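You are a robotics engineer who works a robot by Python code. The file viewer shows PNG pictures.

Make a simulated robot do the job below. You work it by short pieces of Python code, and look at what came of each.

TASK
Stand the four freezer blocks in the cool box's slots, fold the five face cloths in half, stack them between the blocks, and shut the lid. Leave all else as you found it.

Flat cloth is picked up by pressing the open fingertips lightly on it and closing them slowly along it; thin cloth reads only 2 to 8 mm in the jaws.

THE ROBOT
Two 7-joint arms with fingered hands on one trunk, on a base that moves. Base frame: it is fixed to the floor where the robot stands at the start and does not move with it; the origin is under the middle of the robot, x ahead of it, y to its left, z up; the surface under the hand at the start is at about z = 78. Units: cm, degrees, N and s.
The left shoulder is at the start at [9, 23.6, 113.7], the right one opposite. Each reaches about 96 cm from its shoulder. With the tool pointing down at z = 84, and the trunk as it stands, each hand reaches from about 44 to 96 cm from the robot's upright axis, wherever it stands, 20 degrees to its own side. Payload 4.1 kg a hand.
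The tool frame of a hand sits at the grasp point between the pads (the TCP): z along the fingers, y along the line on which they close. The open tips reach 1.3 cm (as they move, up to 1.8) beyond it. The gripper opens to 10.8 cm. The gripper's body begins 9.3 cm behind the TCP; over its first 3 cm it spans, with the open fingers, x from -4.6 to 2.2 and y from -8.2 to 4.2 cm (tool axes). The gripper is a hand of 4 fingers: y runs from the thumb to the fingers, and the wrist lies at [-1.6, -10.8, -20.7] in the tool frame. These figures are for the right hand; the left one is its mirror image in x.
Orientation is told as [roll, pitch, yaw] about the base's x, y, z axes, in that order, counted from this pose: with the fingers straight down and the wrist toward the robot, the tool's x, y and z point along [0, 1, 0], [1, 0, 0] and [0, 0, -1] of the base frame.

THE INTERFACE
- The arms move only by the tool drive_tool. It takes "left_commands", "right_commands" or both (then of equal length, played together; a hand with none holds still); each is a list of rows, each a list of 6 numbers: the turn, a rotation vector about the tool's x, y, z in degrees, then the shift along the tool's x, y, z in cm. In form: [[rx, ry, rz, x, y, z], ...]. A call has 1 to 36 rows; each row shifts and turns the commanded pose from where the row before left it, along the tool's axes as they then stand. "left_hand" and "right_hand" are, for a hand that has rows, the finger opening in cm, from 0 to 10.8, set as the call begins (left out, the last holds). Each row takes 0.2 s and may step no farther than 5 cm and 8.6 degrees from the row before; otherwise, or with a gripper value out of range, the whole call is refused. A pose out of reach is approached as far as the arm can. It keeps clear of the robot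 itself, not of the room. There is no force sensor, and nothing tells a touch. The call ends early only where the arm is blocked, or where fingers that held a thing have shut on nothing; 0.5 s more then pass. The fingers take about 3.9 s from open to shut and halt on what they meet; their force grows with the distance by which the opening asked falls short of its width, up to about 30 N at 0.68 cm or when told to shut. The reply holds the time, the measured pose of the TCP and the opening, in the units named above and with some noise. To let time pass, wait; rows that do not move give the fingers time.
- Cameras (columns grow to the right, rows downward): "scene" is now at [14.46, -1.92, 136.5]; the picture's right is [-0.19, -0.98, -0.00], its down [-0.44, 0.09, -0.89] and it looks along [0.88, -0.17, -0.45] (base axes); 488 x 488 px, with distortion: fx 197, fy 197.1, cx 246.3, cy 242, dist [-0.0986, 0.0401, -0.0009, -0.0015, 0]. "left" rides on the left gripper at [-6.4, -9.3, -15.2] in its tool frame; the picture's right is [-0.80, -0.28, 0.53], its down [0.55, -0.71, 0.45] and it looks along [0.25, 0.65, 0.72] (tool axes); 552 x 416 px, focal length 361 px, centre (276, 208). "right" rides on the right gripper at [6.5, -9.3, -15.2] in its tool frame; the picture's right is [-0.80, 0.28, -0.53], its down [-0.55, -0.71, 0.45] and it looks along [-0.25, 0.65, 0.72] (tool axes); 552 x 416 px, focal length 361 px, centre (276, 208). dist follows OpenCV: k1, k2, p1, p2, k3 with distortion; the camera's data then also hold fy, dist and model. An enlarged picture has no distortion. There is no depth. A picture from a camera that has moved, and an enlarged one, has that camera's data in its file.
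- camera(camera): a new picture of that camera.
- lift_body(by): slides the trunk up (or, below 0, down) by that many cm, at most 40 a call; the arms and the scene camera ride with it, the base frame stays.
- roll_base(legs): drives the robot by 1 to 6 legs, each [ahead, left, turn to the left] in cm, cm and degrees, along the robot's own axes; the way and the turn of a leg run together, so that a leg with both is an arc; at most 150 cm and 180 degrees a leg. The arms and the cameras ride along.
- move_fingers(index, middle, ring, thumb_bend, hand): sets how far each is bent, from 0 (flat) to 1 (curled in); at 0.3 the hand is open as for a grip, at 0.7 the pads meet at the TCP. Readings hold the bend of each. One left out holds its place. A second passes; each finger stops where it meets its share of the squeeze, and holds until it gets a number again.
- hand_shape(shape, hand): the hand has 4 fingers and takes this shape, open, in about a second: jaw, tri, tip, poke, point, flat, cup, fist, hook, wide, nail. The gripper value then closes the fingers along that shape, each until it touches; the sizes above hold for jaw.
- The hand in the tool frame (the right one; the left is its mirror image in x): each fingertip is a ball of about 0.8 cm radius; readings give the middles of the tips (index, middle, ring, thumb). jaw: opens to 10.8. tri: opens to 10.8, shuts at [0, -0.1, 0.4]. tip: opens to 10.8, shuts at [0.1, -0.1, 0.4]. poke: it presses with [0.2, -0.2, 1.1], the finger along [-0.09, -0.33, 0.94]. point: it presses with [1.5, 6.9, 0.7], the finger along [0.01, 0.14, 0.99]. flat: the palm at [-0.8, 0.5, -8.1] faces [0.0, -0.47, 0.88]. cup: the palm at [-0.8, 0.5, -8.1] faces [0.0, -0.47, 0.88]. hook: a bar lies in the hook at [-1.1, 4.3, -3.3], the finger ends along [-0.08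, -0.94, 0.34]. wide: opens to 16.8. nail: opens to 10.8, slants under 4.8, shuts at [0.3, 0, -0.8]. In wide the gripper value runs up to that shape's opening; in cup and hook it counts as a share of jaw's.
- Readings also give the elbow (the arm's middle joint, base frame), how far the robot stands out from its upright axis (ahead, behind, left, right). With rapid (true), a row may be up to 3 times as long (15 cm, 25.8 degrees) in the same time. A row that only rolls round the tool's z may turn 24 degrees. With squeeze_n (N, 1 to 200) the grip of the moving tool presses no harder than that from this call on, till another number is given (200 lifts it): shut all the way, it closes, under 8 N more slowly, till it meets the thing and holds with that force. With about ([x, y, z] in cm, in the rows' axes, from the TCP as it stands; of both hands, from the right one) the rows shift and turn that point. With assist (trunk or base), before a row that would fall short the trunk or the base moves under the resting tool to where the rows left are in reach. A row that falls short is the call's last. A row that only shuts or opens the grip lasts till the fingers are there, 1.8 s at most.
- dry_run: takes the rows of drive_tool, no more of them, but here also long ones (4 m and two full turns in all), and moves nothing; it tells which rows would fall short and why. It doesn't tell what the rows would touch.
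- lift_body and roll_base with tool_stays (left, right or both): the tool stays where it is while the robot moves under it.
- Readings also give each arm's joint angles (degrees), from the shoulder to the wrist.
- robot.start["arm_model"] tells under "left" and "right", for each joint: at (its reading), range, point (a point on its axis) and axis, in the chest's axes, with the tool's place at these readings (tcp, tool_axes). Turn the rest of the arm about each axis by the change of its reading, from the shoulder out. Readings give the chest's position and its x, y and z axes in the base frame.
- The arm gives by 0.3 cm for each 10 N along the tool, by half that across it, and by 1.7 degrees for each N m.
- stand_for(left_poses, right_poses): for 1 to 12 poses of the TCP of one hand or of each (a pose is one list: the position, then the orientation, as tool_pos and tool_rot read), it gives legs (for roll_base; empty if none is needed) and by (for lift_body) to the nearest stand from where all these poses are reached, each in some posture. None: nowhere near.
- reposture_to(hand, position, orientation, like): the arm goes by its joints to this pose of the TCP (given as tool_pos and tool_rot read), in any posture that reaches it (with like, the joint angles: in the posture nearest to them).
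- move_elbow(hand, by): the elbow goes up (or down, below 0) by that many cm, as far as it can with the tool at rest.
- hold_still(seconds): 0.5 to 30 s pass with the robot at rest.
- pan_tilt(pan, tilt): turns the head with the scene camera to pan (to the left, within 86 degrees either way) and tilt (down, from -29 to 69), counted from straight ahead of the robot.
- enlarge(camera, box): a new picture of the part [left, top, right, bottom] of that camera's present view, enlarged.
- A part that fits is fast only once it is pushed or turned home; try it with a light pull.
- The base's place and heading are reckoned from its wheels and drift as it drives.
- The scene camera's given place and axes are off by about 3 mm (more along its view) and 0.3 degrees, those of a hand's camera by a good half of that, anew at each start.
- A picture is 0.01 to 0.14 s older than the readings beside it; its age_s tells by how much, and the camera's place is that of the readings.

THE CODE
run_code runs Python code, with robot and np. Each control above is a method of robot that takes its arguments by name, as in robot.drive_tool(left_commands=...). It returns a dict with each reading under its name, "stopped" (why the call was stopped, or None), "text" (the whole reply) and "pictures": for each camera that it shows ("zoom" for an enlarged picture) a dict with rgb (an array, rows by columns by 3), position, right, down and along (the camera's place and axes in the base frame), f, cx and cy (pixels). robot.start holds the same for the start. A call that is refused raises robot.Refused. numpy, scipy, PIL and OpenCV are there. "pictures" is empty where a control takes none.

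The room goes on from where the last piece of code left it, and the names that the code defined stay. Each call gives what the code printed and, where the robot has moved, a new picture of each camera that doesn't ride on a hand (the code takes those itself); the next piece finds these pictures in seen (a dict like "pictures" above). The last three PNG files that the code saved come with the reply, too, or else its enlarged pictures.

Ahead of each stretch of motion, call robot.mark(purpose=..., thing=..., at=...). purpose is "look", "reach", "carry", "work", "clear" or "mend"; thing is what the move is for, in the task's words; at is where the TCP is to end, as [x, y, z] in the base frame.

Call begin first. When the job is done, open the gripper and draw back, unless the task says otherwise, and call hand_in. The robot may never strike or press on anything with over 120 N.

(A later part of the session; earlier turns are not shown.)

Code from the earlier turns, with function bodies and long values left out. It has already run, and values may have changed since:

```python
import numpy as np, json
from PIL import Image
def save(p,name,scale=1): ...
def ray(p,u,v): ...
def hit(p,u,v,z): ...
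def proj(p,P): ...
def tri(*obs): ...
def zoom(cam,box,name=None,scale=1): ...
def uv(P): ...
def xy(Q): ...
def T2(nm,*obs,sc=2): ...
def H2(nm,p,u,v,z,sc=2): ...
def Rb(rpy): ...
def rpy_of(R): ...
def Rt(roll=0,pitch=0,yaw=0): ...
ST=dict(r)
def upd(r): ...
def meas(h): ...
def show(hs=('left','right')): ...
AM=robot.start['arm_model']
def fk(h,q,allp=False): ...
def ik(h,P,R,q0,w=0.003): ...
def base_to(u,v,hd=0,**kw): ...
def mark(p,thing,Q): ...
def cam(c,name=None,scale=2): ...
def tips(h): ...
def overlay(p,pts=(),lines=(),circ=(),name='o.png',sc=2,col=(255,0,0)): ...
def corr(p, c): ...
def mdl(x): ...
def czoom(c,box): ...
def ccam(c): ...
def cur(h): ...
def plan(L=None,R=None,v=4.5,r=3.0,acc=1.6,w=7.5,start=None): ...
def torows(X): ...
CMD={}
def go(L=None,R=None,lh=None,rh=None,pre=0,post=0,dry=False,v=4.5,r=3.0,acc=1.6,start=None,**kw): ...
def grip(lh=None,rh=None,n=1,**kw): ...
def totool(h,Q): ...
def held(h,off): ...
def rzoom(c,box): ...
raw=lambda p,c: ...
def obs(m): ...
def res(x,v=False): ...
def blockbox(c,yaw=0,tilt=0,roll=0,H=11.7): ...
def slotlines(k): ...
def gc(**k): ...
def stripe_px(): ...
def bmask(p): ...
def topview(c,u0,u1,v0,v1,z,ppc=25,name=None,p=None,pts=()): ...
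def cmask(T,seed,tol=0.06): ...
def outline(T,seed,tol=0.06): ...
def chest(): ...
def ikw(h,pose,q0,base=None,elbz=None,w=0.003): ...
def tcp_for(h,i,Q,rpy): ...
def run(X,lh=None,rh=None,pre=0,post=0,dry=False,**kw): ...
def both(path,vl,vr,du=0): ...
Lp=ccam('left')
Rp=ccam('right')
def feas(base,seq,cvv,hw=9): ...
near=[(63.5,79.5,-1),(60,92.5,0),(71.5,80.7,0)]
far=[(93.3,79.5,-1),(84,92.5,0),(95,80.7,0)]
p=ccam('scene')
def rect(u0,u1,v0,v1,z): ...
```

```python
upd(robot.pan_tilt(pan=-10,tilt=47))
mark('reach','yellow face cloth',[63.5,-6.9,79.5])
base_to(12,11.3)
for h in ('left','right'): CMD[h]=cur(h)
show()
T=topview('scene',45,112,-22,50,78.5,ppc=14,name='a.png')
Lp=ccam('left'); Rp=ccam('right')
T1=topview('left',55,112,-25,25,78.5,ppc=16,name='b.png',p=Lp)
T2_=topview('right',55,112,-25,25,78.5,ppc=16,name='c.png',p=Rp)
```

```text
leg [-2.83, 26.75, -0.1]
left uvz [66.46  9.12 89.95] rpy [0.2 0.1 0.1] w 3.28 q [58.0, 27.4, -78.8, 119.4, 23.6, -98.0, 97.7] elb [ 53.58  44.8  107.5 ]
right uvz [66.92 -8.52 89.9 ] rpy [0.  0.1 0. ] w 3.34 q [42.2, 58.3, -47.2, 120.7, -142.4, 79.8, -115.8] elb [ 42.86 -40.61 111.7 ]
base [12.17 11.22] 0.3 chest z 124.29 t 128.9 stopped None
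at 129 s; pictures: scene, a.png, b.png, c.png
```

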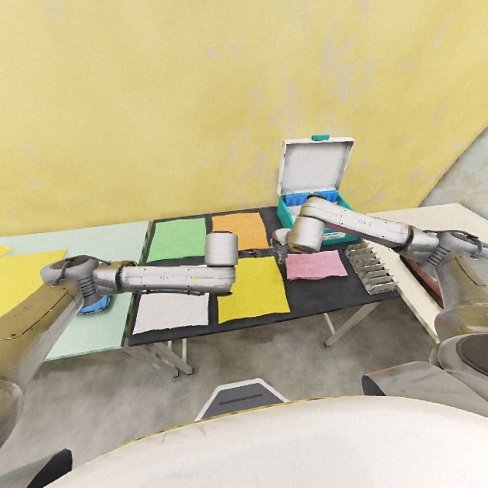

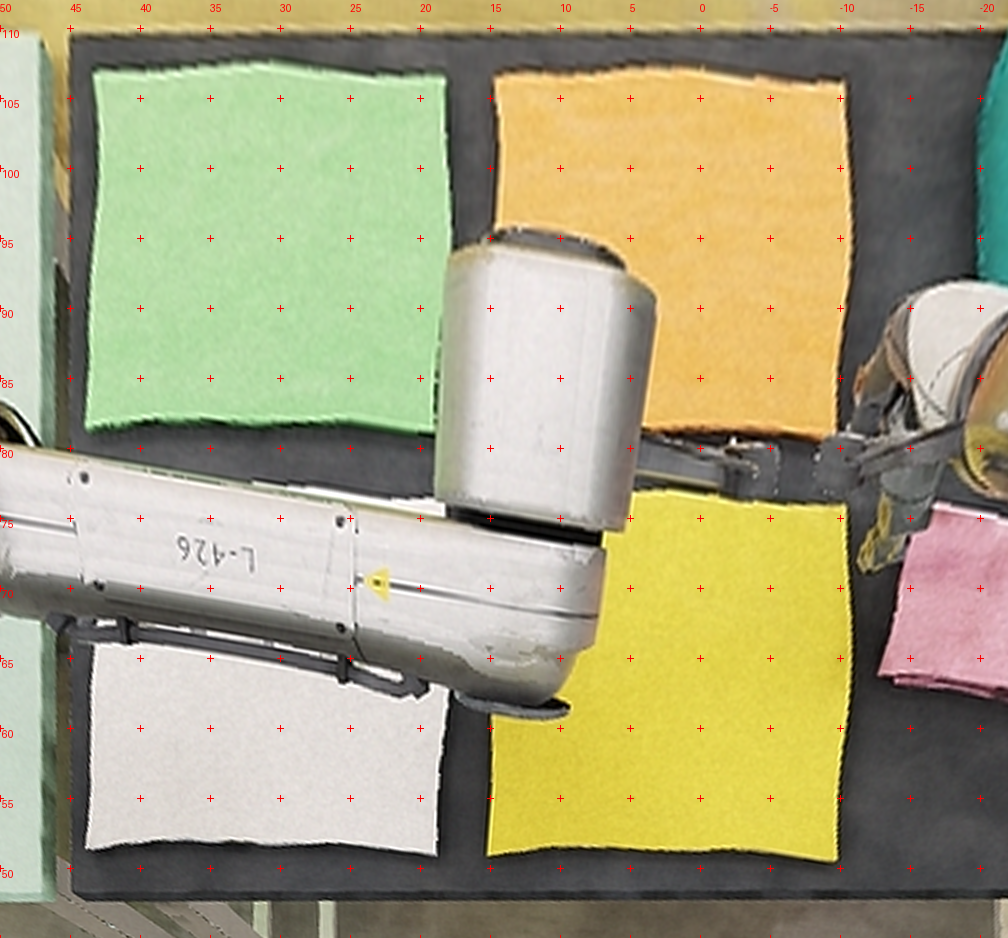

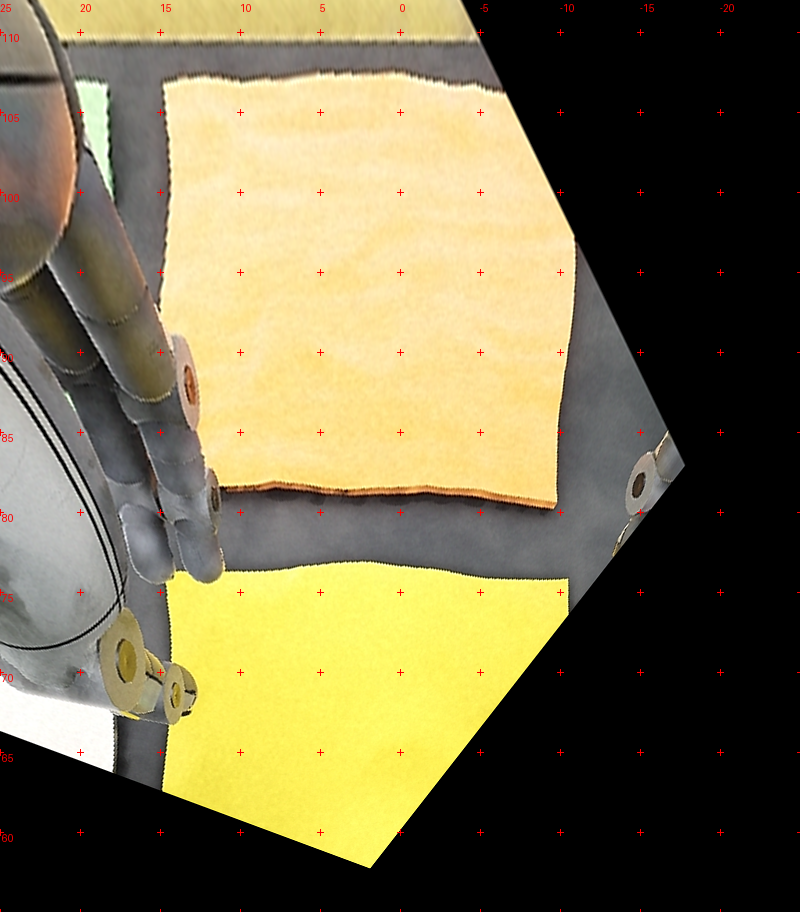

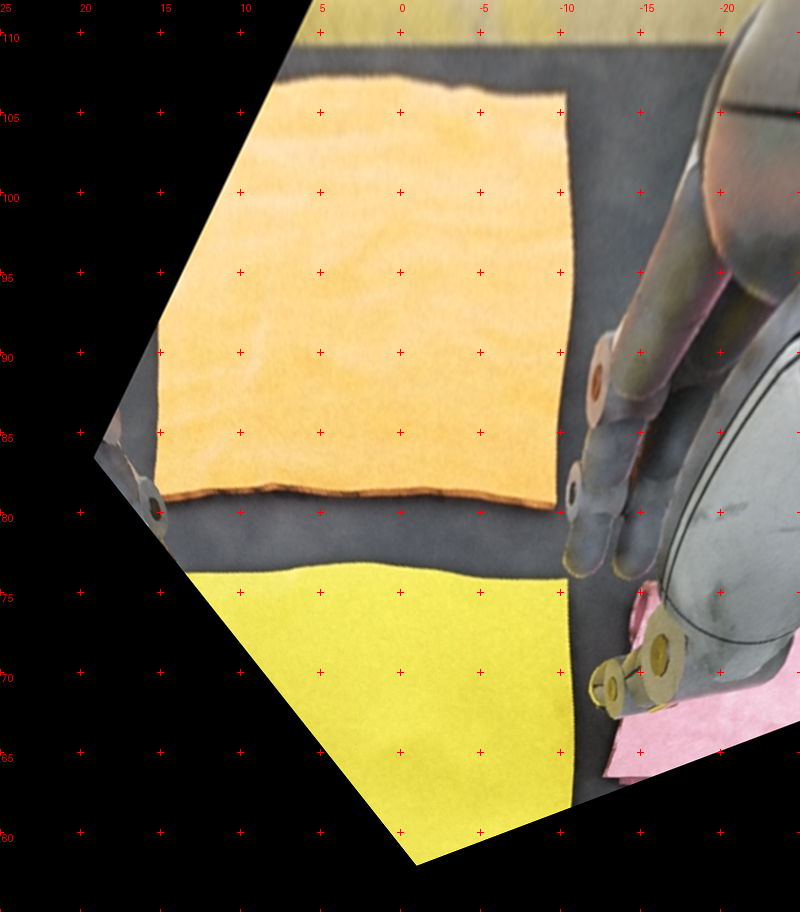

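```python
def pinch(ul,vl,ur,vr,op=6.5,z=79.47,pitch=-0.5,via=None,sq=12):
    L=[[ul,vl,z+2.2,0,pitch,0],[ul,vl,z]]; R=[[ur,vr,z+2.2,0,pitch,0],[ur,vr,z]]; v=[2.0,0.7]; r=[0.8]
    if via: L=via['L']+L; R=via['R']+R; v=[3.5]*len(via['L'])+v; r=[2.5]*len(via['L'])+r
    gc(L=L,R=R,lh=op,rh=op,v=v,r=r,acc=1.0)
    for h in ('left','right'): print(h,cur(h),ST[h+'_width'])
    assert all(abs(ST[h+'_width']-op)<0.5 for h in ('left','right'))
    grip(lh=0,rh=0,n=3,squeeze_n=sq)
    for h in ('left','right'): print(h,cur(h),ST[h+'_width'],ST[h+'_fingertips'])
def pinchpics(u0,u1,v0,v1):
    Lp=czoom('left',[200,200,400,350]); Rp=czoom('right',[150,200,350,350])
    Image.fromarray(np.hstack([Lp['rgb'],Rp['rgb']])).save('a.png')
    Lp=ccam('left');Rp=ccam('right'); Image.fromarray(np.hstack([Lp['rgb'],Rp['rgb']])).save('b.png')
    return topview('scene',u0,u1,v0,v1,78.5,name='c.png')
pinch(63.7,11.0,63.25,-6.8)
T=pinchpics(46,82,-17,21)
```

```text
["left joints allow a turn about the tool's z of: [250.0, -50.0]", "right joints allow a turn about the tool's z of: [340.0, -50.0]"]
left [63.66 11.24 79.61  0.2  -0.4   0.1 ] 6.51
right [63.18 -6.6  79.61 -0.2  -0.7   0.1 ] 6.32
left [63.65 11.17 79.75  0.   -0.4   0.1 ] 0.0 [[-0.89, 0.23, 0.41], [1.03, 0.44, 0.52], [2.64, -0.05, 0.13], [0.01, -1.39, 0.35]]
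right [63.2  -6.54 79.82 -0.1  -0.7   0.1 ] 0.0 [[0.88, 0.27, 0.48], [-1.06, 0.68, 0.61], [-2.7, 0.11, 0.04], [-0.01, -1.53, 0.43]]
at 135 s; pictures: scene, a.png, b.png, c.png
```

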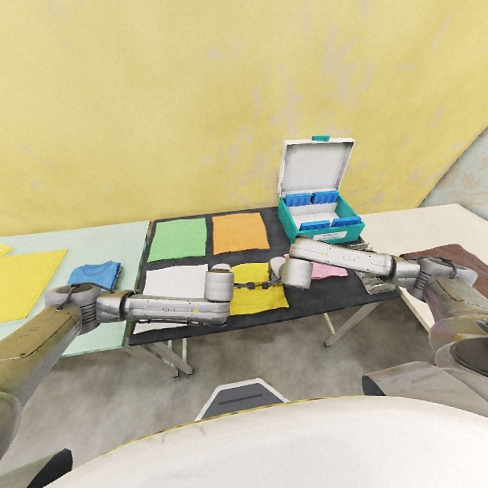

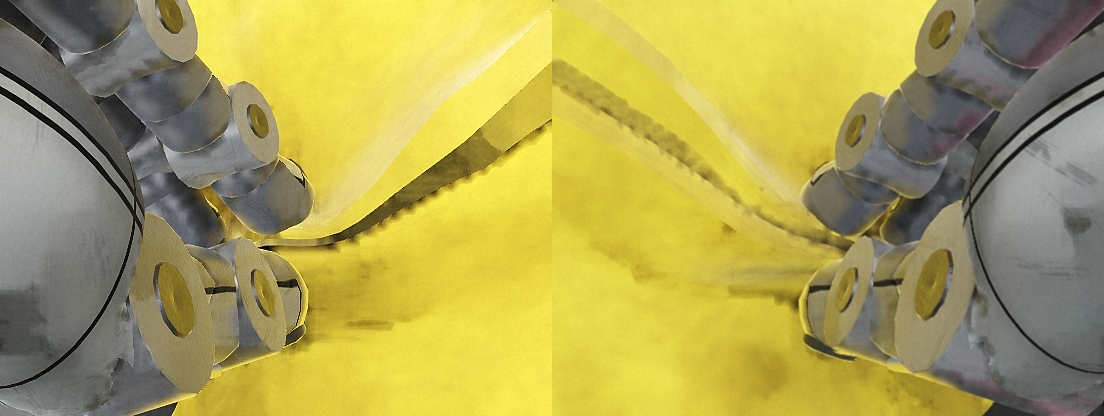

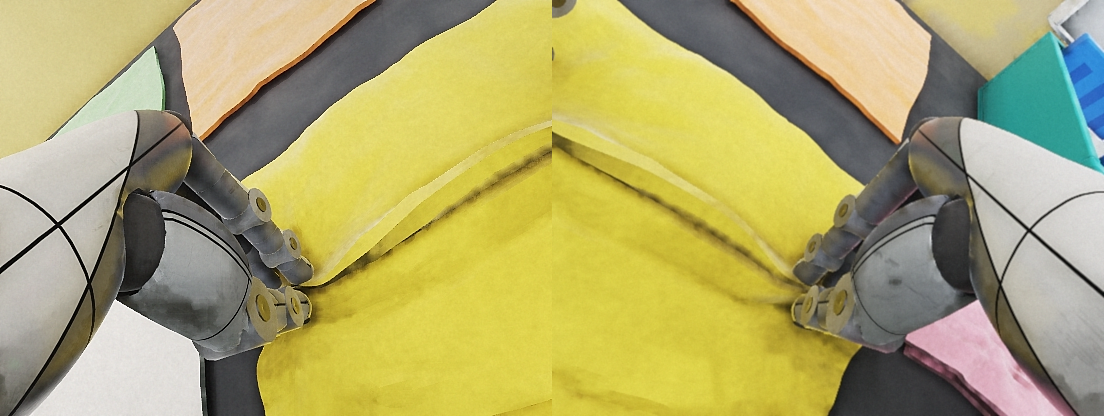

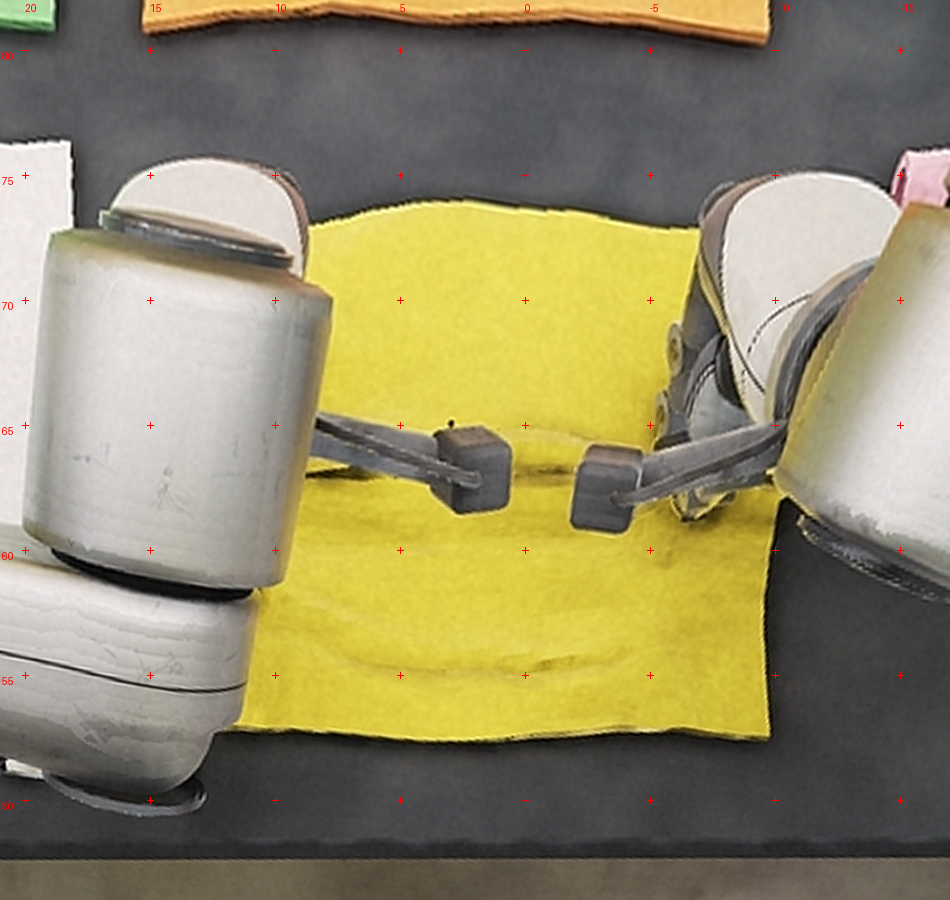

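```python
def lift(u0,u1,vl,vr,du,top=92.6):
    gc(**both([(u0,83,-0.5),((u0+u1)/2,89,0),(u1,top)],vl,vr,du),v=[1.2,2.0,1.6],acc=0.6)
    for h in ('left','right'): print(h,cur(h),ST[h+'_width'],ST[h+'_fingertips'],ST[h+'_joint angles'])
def hpics(box=None):
    Lp=ccam('left');Rp=ccam('right'); Image.fromarray(np.hstack([Lp['rgb'],Rp['rgb']])).save('a.png')
    if box: save(czoom('scene',box),'b.png',2)
mark('work','yellow face cloth',[71.5,-6.8,80.7])
lift(63.6,59.4,11.0,-6.8,-0.2)
hpics([180,230,320,370])
```

```text
["left joints allow a turn about the tool's z of: [290.0, -50.0]", "right joints allow a turn about the tool's z of: [40.0, -50.0]"]
left [59.38 11.22 92.63  0.   -0.2   0.1 ] 0.0 [[-0.89, 0.23, 0.41], [1.0, 0.31, 0.37], [2.64, -0.05, 0.13], [0.01, -1.27, 0.29]] [55.2, 28.2, -79.1, 133.3, 21.8, -109.9, 101.8]
right [59.14 -6.55 92.67  0.   -0.3   0.1 ] 0.0 [[0.92, 0.39, 0.52], [-1.03, 0.54, 0.49], [-2.65, -0.02, 0.05], [-0.01, -1.38, 0.52]] [41.6, 59.1, -46.4, 135.8, -143.0, 90.9, -107.3]
at 140 s; pictures: scene, a.png, b.png
```

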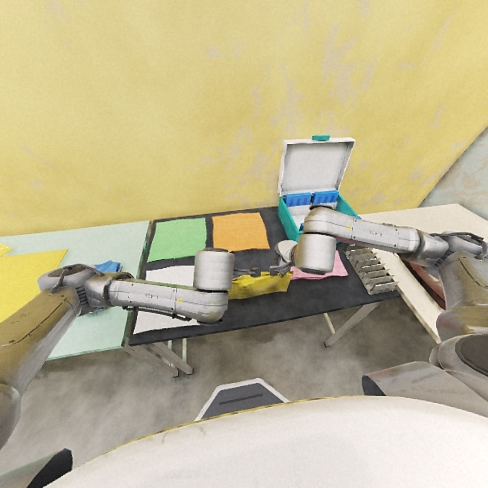

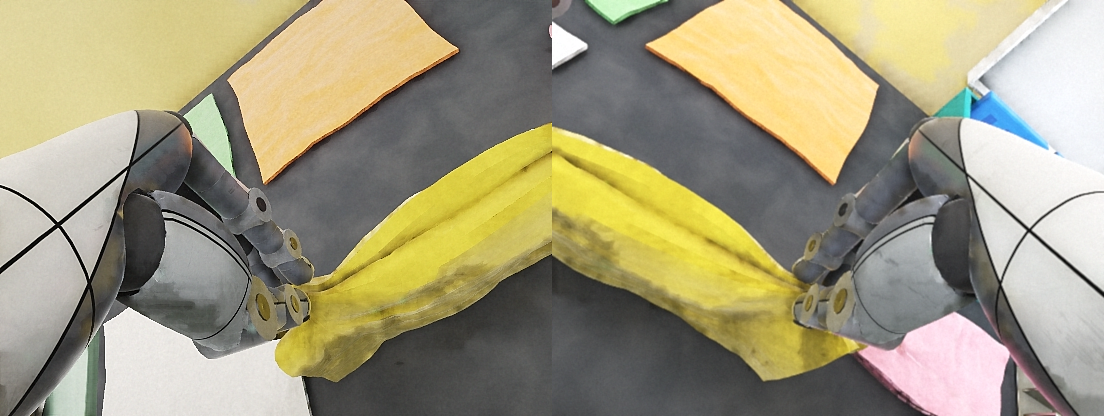

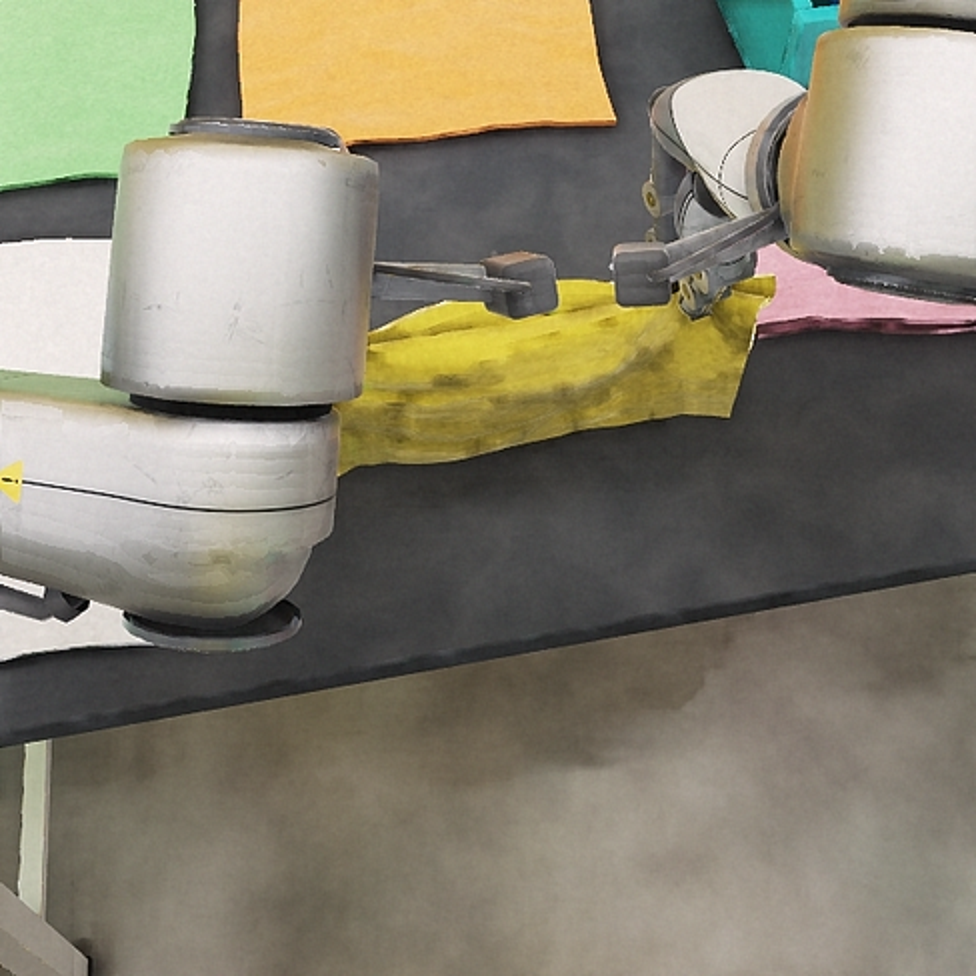

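```python
def lay(u0,vl,vr,du,dz=0,L=12.6):
    k=L/12.6
    gc(**both([(u0,90.8+dz,0),(u0+1.7*k,89.2+dz),(u0+5.5*k,86.6+dz),(u0+9.5*k,83.4+dz),(u0+L,80.7+dz)],vl,vr,du),v=1.3,r=1.5,acc=0.5)
lay(59.3,11.0,-6.8,-0.1)
T=topview('scene',52,82,-17,21,78.8,name='c.png')
mark('clear','yellow face cloth',[78,-6.8,88])
grip(lh=3.2,rh=3.2)
gc(**both([(72.8,83.5),(80,90)],11.0,-6.8,-0.1),v=[1.5,3],r=1.5)
show()
T=topview('scene',52,82,-17,21,78.8,name='b.png')
hpics()
```

```text
["left joints allow a turn about the tool's z of: [80.0, -40.0]", "right joints allow a turn about the tool's z of: [340.0, -40.0]"]
["left joints allow a turn about the tool's z of: [140.0, -40.0]", "right joints allow a turn about the tool's z of: [320.0, -30.0]"]
left uvz [80.   11.18 90.07] rpy [ 0.  -0.1  0.1] w 3.28 q [64.3, 28.5, -76.1, 98.3, 30.9, -80.1, 86.7] elb [ 55.61  44.39 111.6 ]
right uvz [79.88 -6.6  90.1 ] rpy [ 0.  -0.1  0.1] w 3.23 q [51.3, 49.0, -48.3, 95.5, -139.0, 71.8, -128.0] elb [ 48.68 -35.07 111.8 ]
base [12.16 11.25] 0.3 chest z 124.24 t 148.1 stopped None
at 148 s; pictures: scene, c.png, b.png, a.png
```

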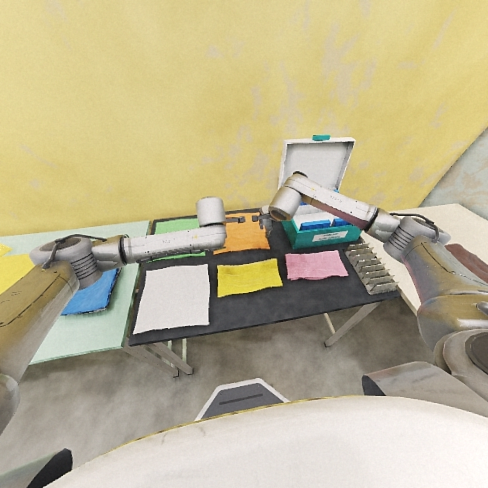

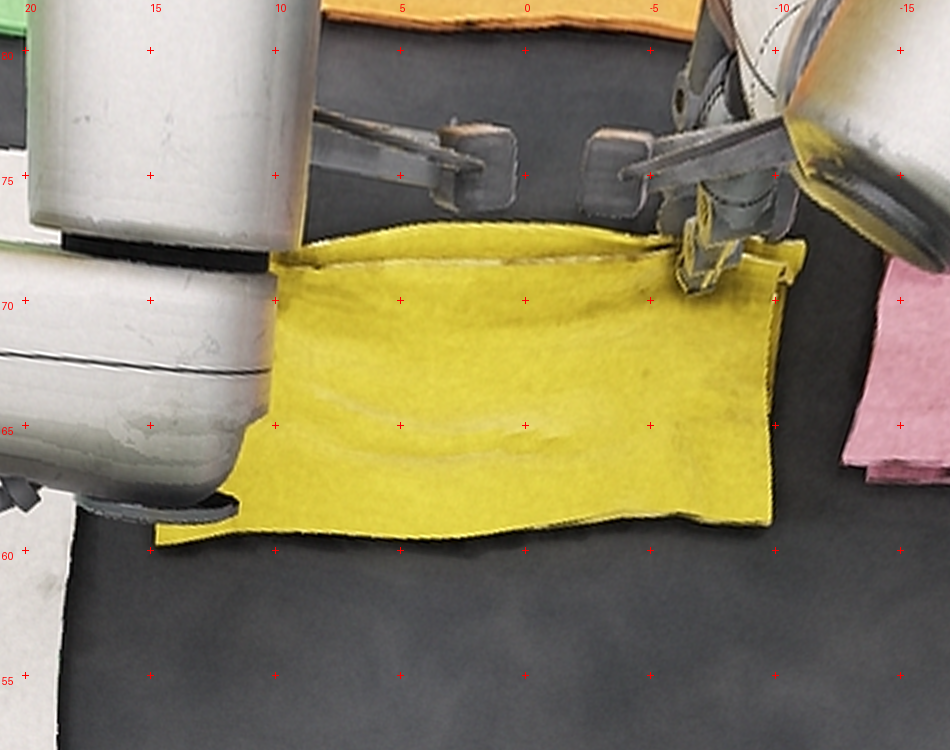

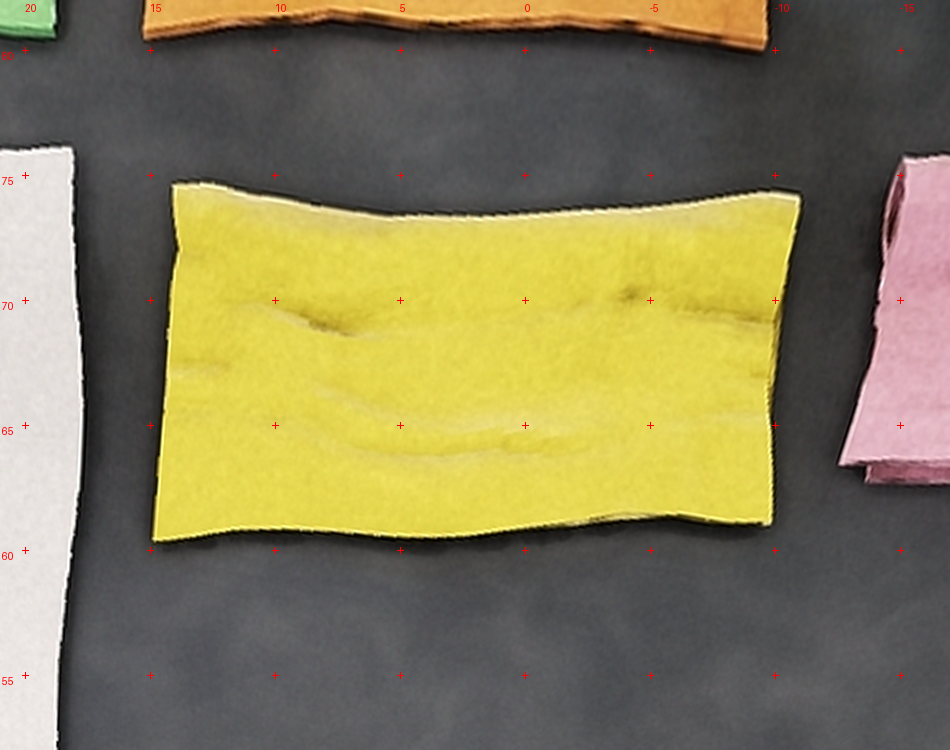

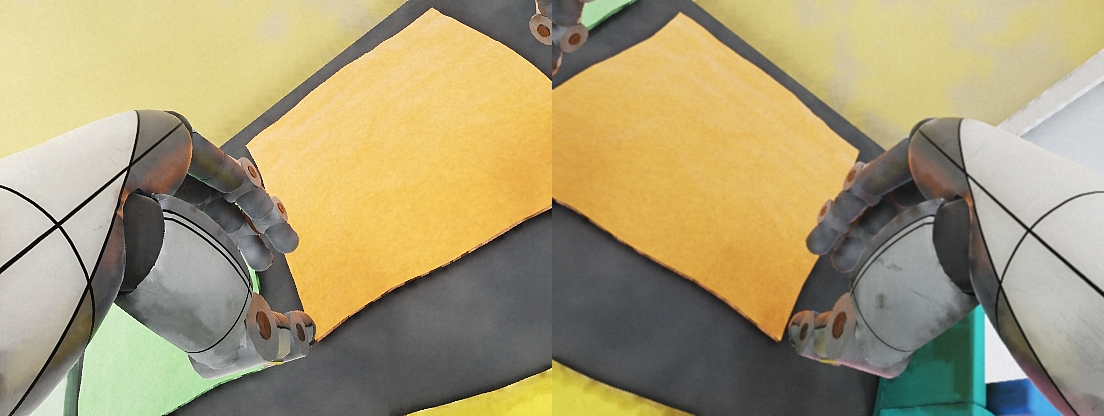

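```python
Lp=ccam('left');Rp=ccam('right')
FL=T2('FL',(Lp,246,147),(Rp,128,12),sc=1); FR=T2('FR',(Lp,433,8),(Rp,306,149),sc=1)
NL=H2('NL',Lp,316,341,78.55,sc=1); NR=H2('NR',Rp,229,340,78.55,sc=1)
H2('FL',Lp,246,147,78.55,sc=1);H2('FR',Rp,306,149,78.55,sc=1)
mark('reach','orange face cloth',[93.6,-6.6,79.5])
pinch(94.1,11.0,93.6,-6.8)
T=pinchpics(76,112,-17,21)
```

```text
FL [106.54  14.91  78.25] [0.05, 0.05]
FR [103.45  -9.44  80.36] [0.1, 0.1]
NL [80.86 15.05 78.55]
NR [80.5  -9.87 78.55]
FL [106.06  14.78  78.55]
FR [106.   -10.15  78.55]
["left joints allow a turn about the tool's z of: [30.0, -20.0]", "right joints allow a turn about the tool's z of: [60.0, -10.0]"]
left [94.15 11.2  79.58  0.   -0.7   0.  ] 6.38
right [93.56 -6.73 79.58 -0.1  -0.5   0.1 ] 6.26
left [94.12 11.16 79.77 -0.1  -0.8   0.  ] 0.0 [[-0.87, 0.3, 0.43], [0.97, 0.47, 0.4], [2.71, 0.02, -0.03], [0.03, -1.41, 0.37]]
right [93.63 -6.61 79.84  0.   -0.5   0.2 ] 0.0 [[0.85, 0.35, 0.46], [-0.99, 0.53, 0.59], [-2.66, 0.12, 0.04], [-0.03, -1.5, 0.43]]
at 155 s; pictures: scene, a.png, b.png, c.png
```

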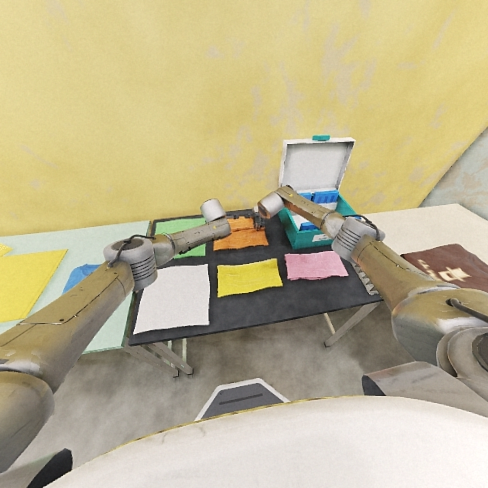

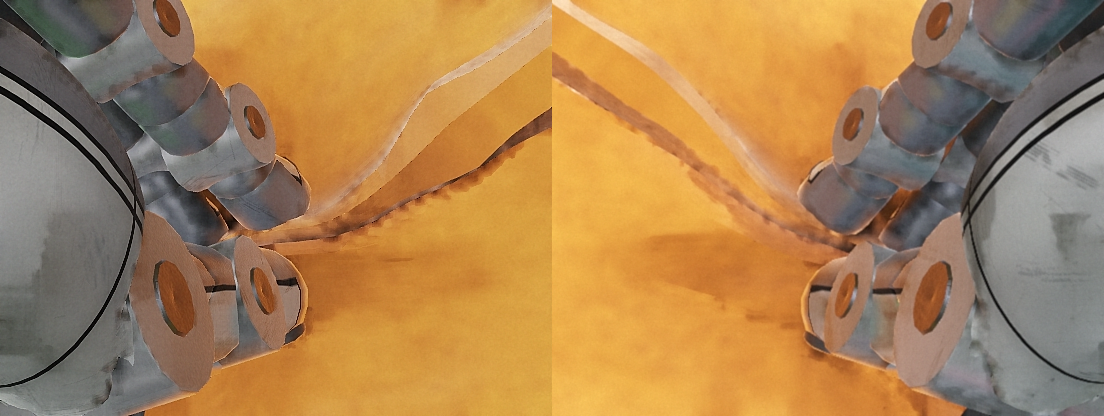

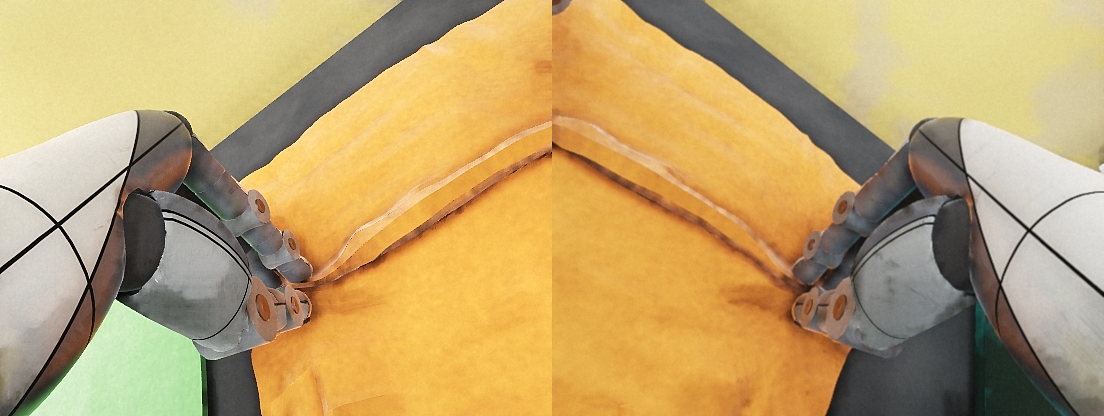

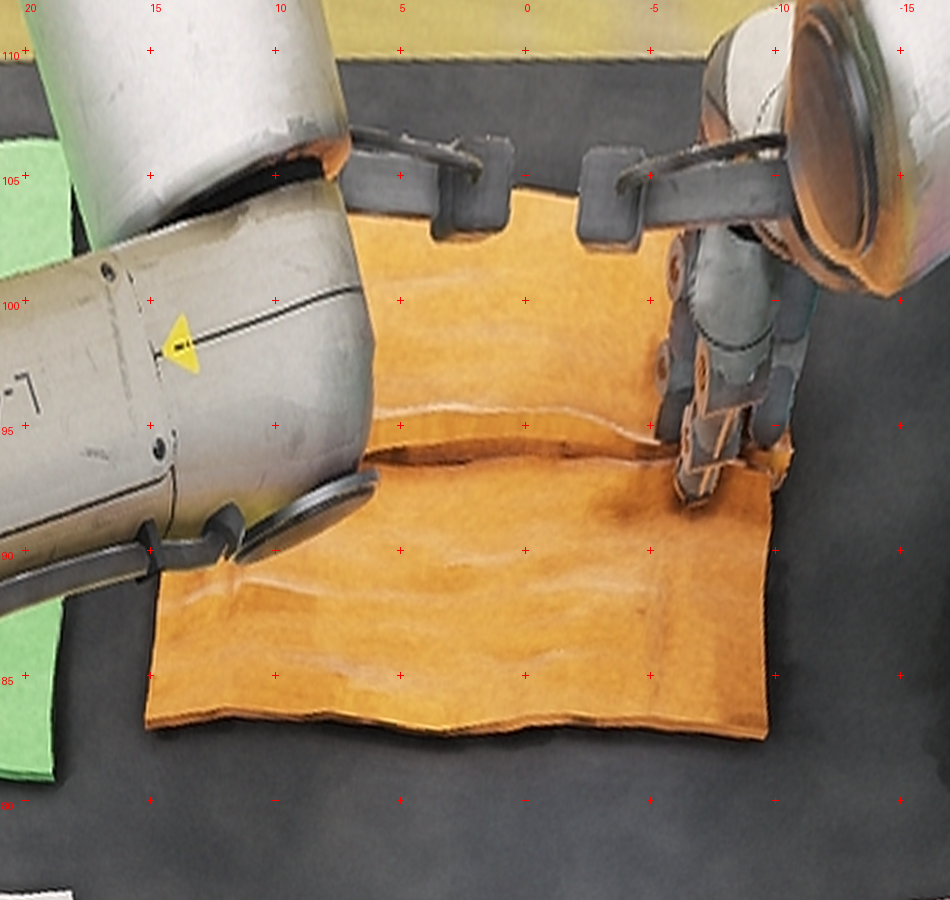

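```python
mark('work','orange face cloth',[93,-6.8,80.7])
gc(**both([(94.0,83,-0.5),(89.5,89.5,0),(83,92.8),(80.3,92.6)],11.0,-6.8,-0.3),v=[1.2,2.0,2.0,1.2],acc=0.5)
for h in ('left','right'): print(h,cur(h),ST[h+'_width'],ST[h+'_fingertips'])
hpics([180,180,320,320])
def holding(h):
    f=np.array(ST[h+'_fingertips']); return (f[0,1]+f[1,1])/2-f[3,1]
print(holding('left'),holding('right'))
```

```text
["left joints allow a turn about the tool's z of: [140.0, -30.0]", "right joints allow a turn about the tool's z of: [310.0, -30.0]"]
left [80.23 11.27 92.62  0.   -0.1   0.1 ] 0.0 [[-0.72, 0.4, 0.55], [0.87, 0.43, 0.44], [2.71, 0.02, -0.03], [0.08, -1.32, 0.27]]
right [79.89 -6.56 92.74 -0.4   0.    0.  ] 0.0 [[0.85, 0.35, 0.46], [-0.99, 0.53, 0.59], [-2.66, 0.12, 0.04], [-0.02, -1.35, 0.32]]
1.735 1.79
at 161 s; pictures: scene, a.png, b.png
```

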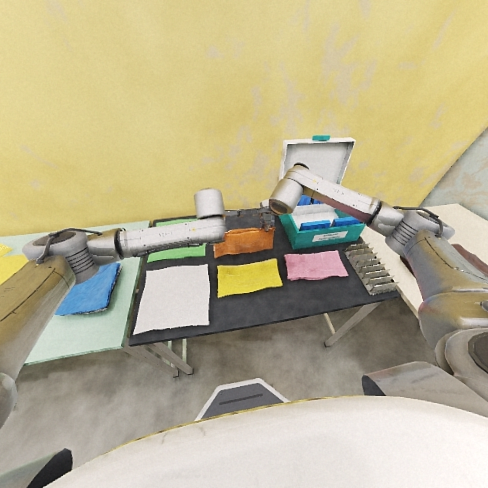

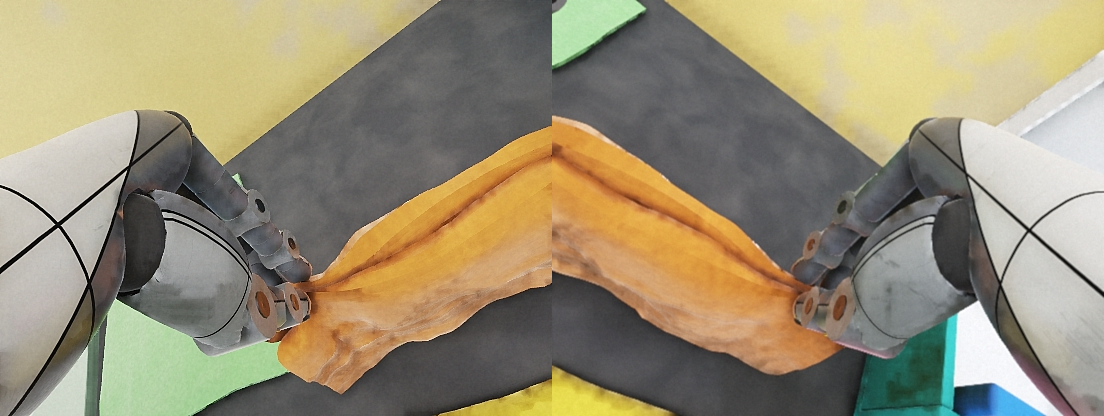

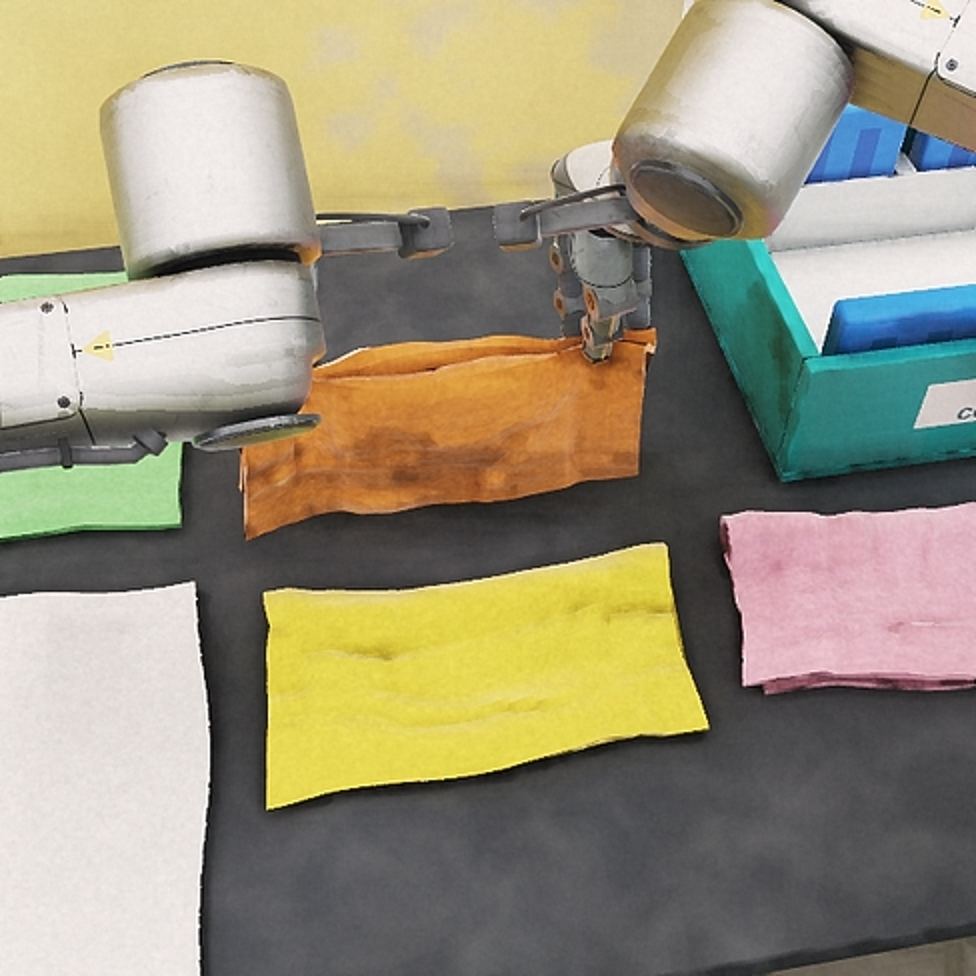

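```python
lay(80.3,11.0,-6.8,-0.3)
mark('clear','orange face cloth',[88,-6.8,89])
grip(lh=3.2,rh=3.2)
gc(**both([(93.8,83.5),(93,87),(86,90)],11.0,-6.8,-0.3),v=[1.5,2.5,3],r=1.5)
hpics()
mark('reach','green face cloth',[93.7,22,79.5])
base_to(12,40)
for h in ('left','right'): CMD[h]=cur(h)
show()
T=topview('scene',45,112,-22,50,78.5,ppc=14,name='b.png')
Lp=ccam('left'); Rp=ccam('right')
T1=topview('left',72,112,12,48,78.5,ppc=15,name='t1.png',p=Lp)
T2_=topview('right',72,112,12,48,78.5,ppc=15,name='t2.png',p=Rp)
Image.fromarray(np.hstack([np.array(Image.open('t1.png')),np.array(Image.open('t2.png'))])).save('c.png')
import os; os.remove('t1.png'); os.remove('t2.png')
```

```text
["left joints allow a turn about the tool's z of: [40.0, -30.0]", "right joints allow a turn about the tool's z of: [70.0, -10.0]"]
["left joints allow a turn about the tool's z of: [100.0, -30.0]", "right joints allow a turn about the tool's z of: [120.0, -20.0]"]
leg [-0.09, 28.74, -0.3]
left uvz [85.6  40.32 90.07] rpy [ 0.1 -0.1  0.4] w 3.28 q [67.0, 25.4, -75.4, 85.6, 34.1, -73.0, 80.7] elb [ 56.14  71.02 112.7 ]
right uvz [85.46 22.52 90.11] rpy [-0.1  0.   0.4] w 3.25 q [55.6, 45.0, -49.4, 82.3, -136.7, 67.0, -134.4] elb [ 51.24  -3.21 112.7 ]
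base [12.   40.56] 0.6 chest z 124.33 t 171.2 stopped None
at 171 s; pictures: scene, a.png, b.png, c.png
```

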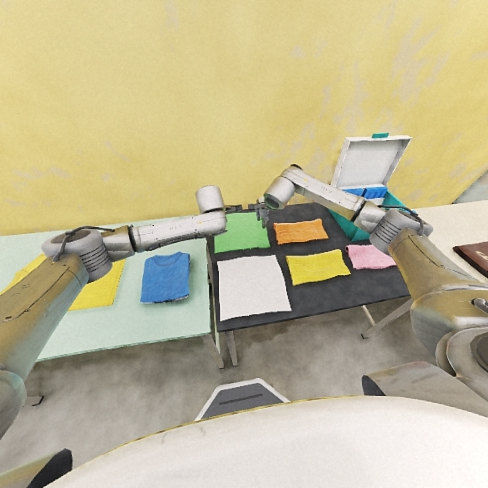

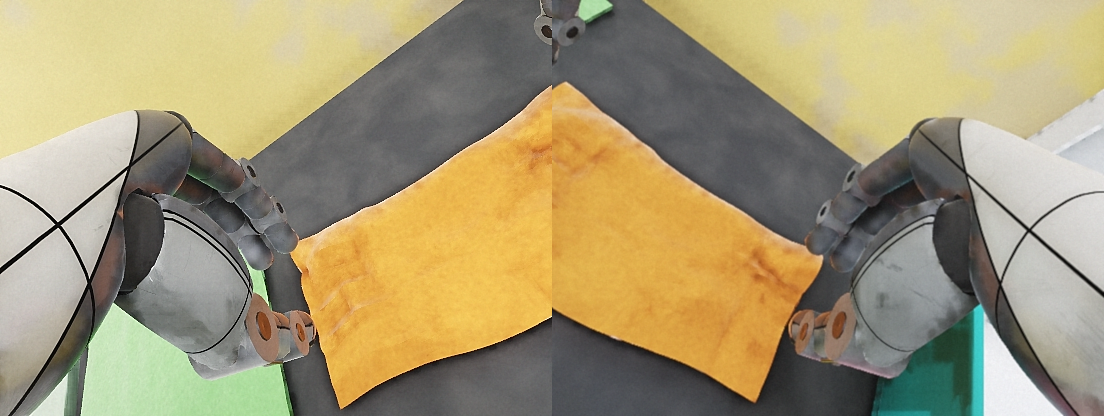

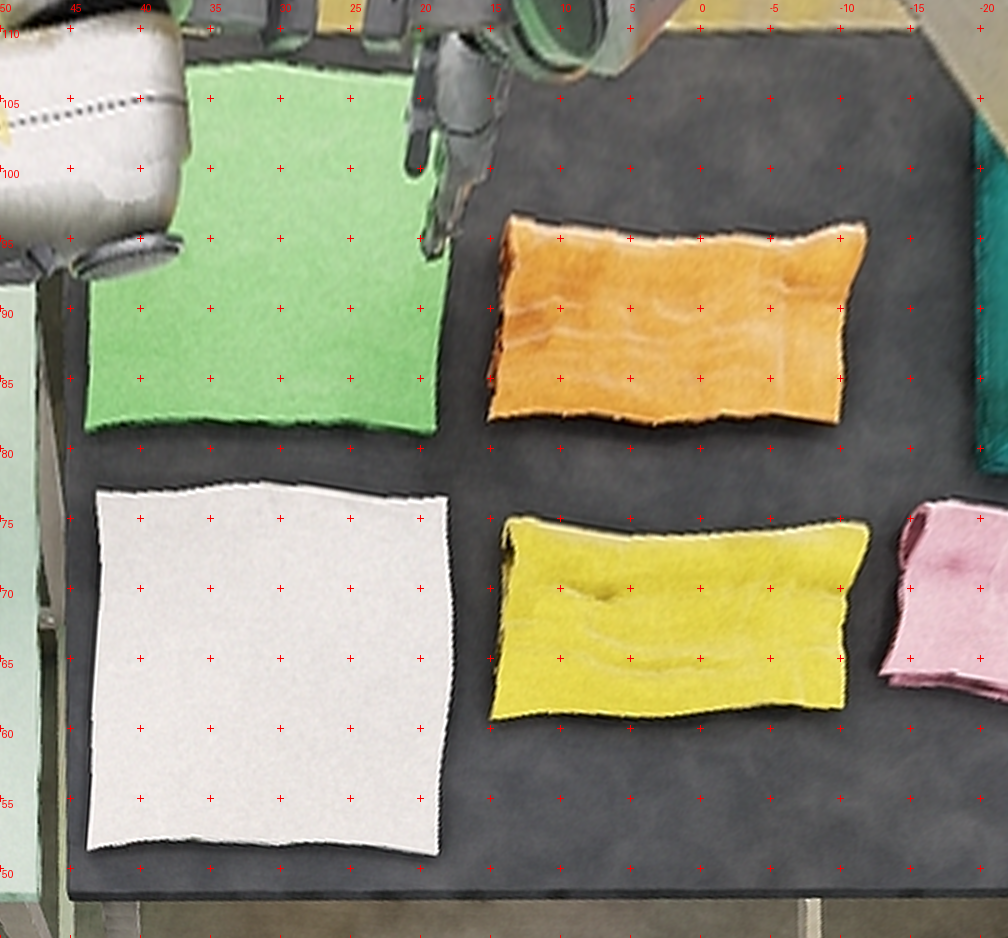

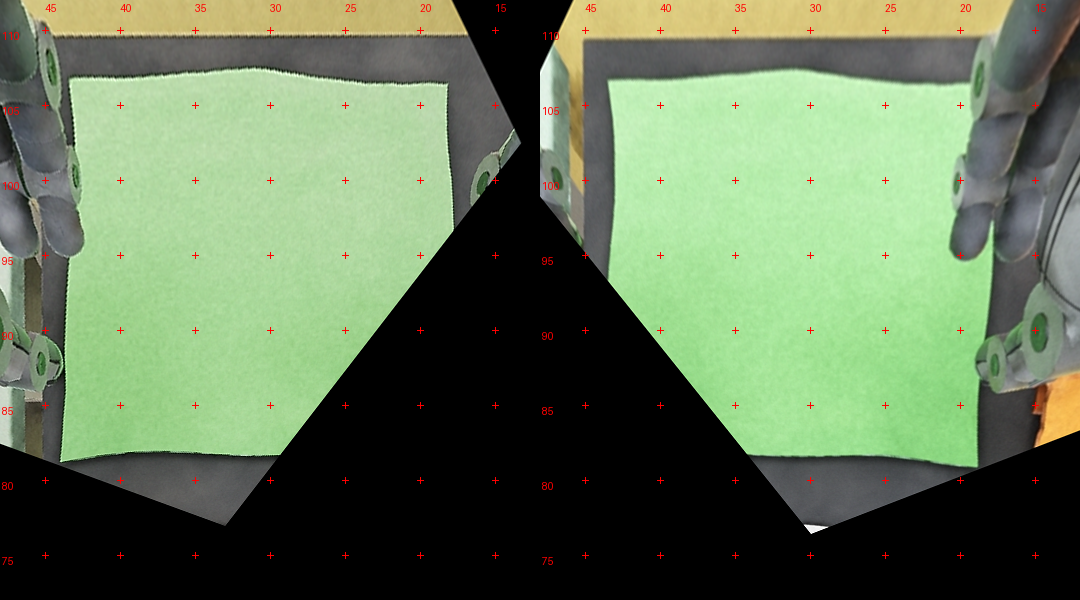

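```python
pinch(93.9,39.6,93.4,21.8)
T=pinchpics(76,112,12,50)
print(holding('left'),holding('right'))
if min(holding('left'),holding('right'))>1.5 and max(holding('left'),holding('right'))<2.4:
    mark('work','green face cloth',[93,21.8,80.7])
    gc(**both([(93.8,83,-0.5),(89.5,89.5,0),(83,92.8),(80.8,92.6)],39.6,21.8,-0.3),v=[1.2,2.0,2.0,1.2],acc=0.5)
    print(holding('left'),holding('right'))
    hpics([180,180,320,320])
```

```text
["left joints allow a turn about the tool's z of: [30.0, -20.0]", "right joints allow a turn about the tool's z of: [60.0, -10.0]"]
left [94.   39.71 79.58  0.   -0.4   0.1 ] 6.32
right [93.35 21.95 79.56 -0.2  -0.3   0.1 ] 6.32
left [93.99 39.72 79.7   0.   -0.5   0.1 ] 0.0 [[-1.0, 0.3, 0.4], [1.01, 0.3, 0.32], [2.76, 0.08, -0.06], [0.01, -1.51, 0.4]]
right [93.39 21.95 79.68 -0.2  -0.4   0.1 ] 0.0 [[0.95, 0.29, 0.55], [-0.91, 0.7, 0.54], [-2.71, 0.06, 0.0], [-0.03, -1.38, 0.46]]
1.81 1.875
["left joints allow a turn about the tool's z of: [140.0, -30.0]", "right joints allow a turn about the tool's z of: [310.0, -30.0]"]
1.5150000000000001 1.8900000000000001
at 183 s; pictures: scene, c.png, a.png, b.png
```

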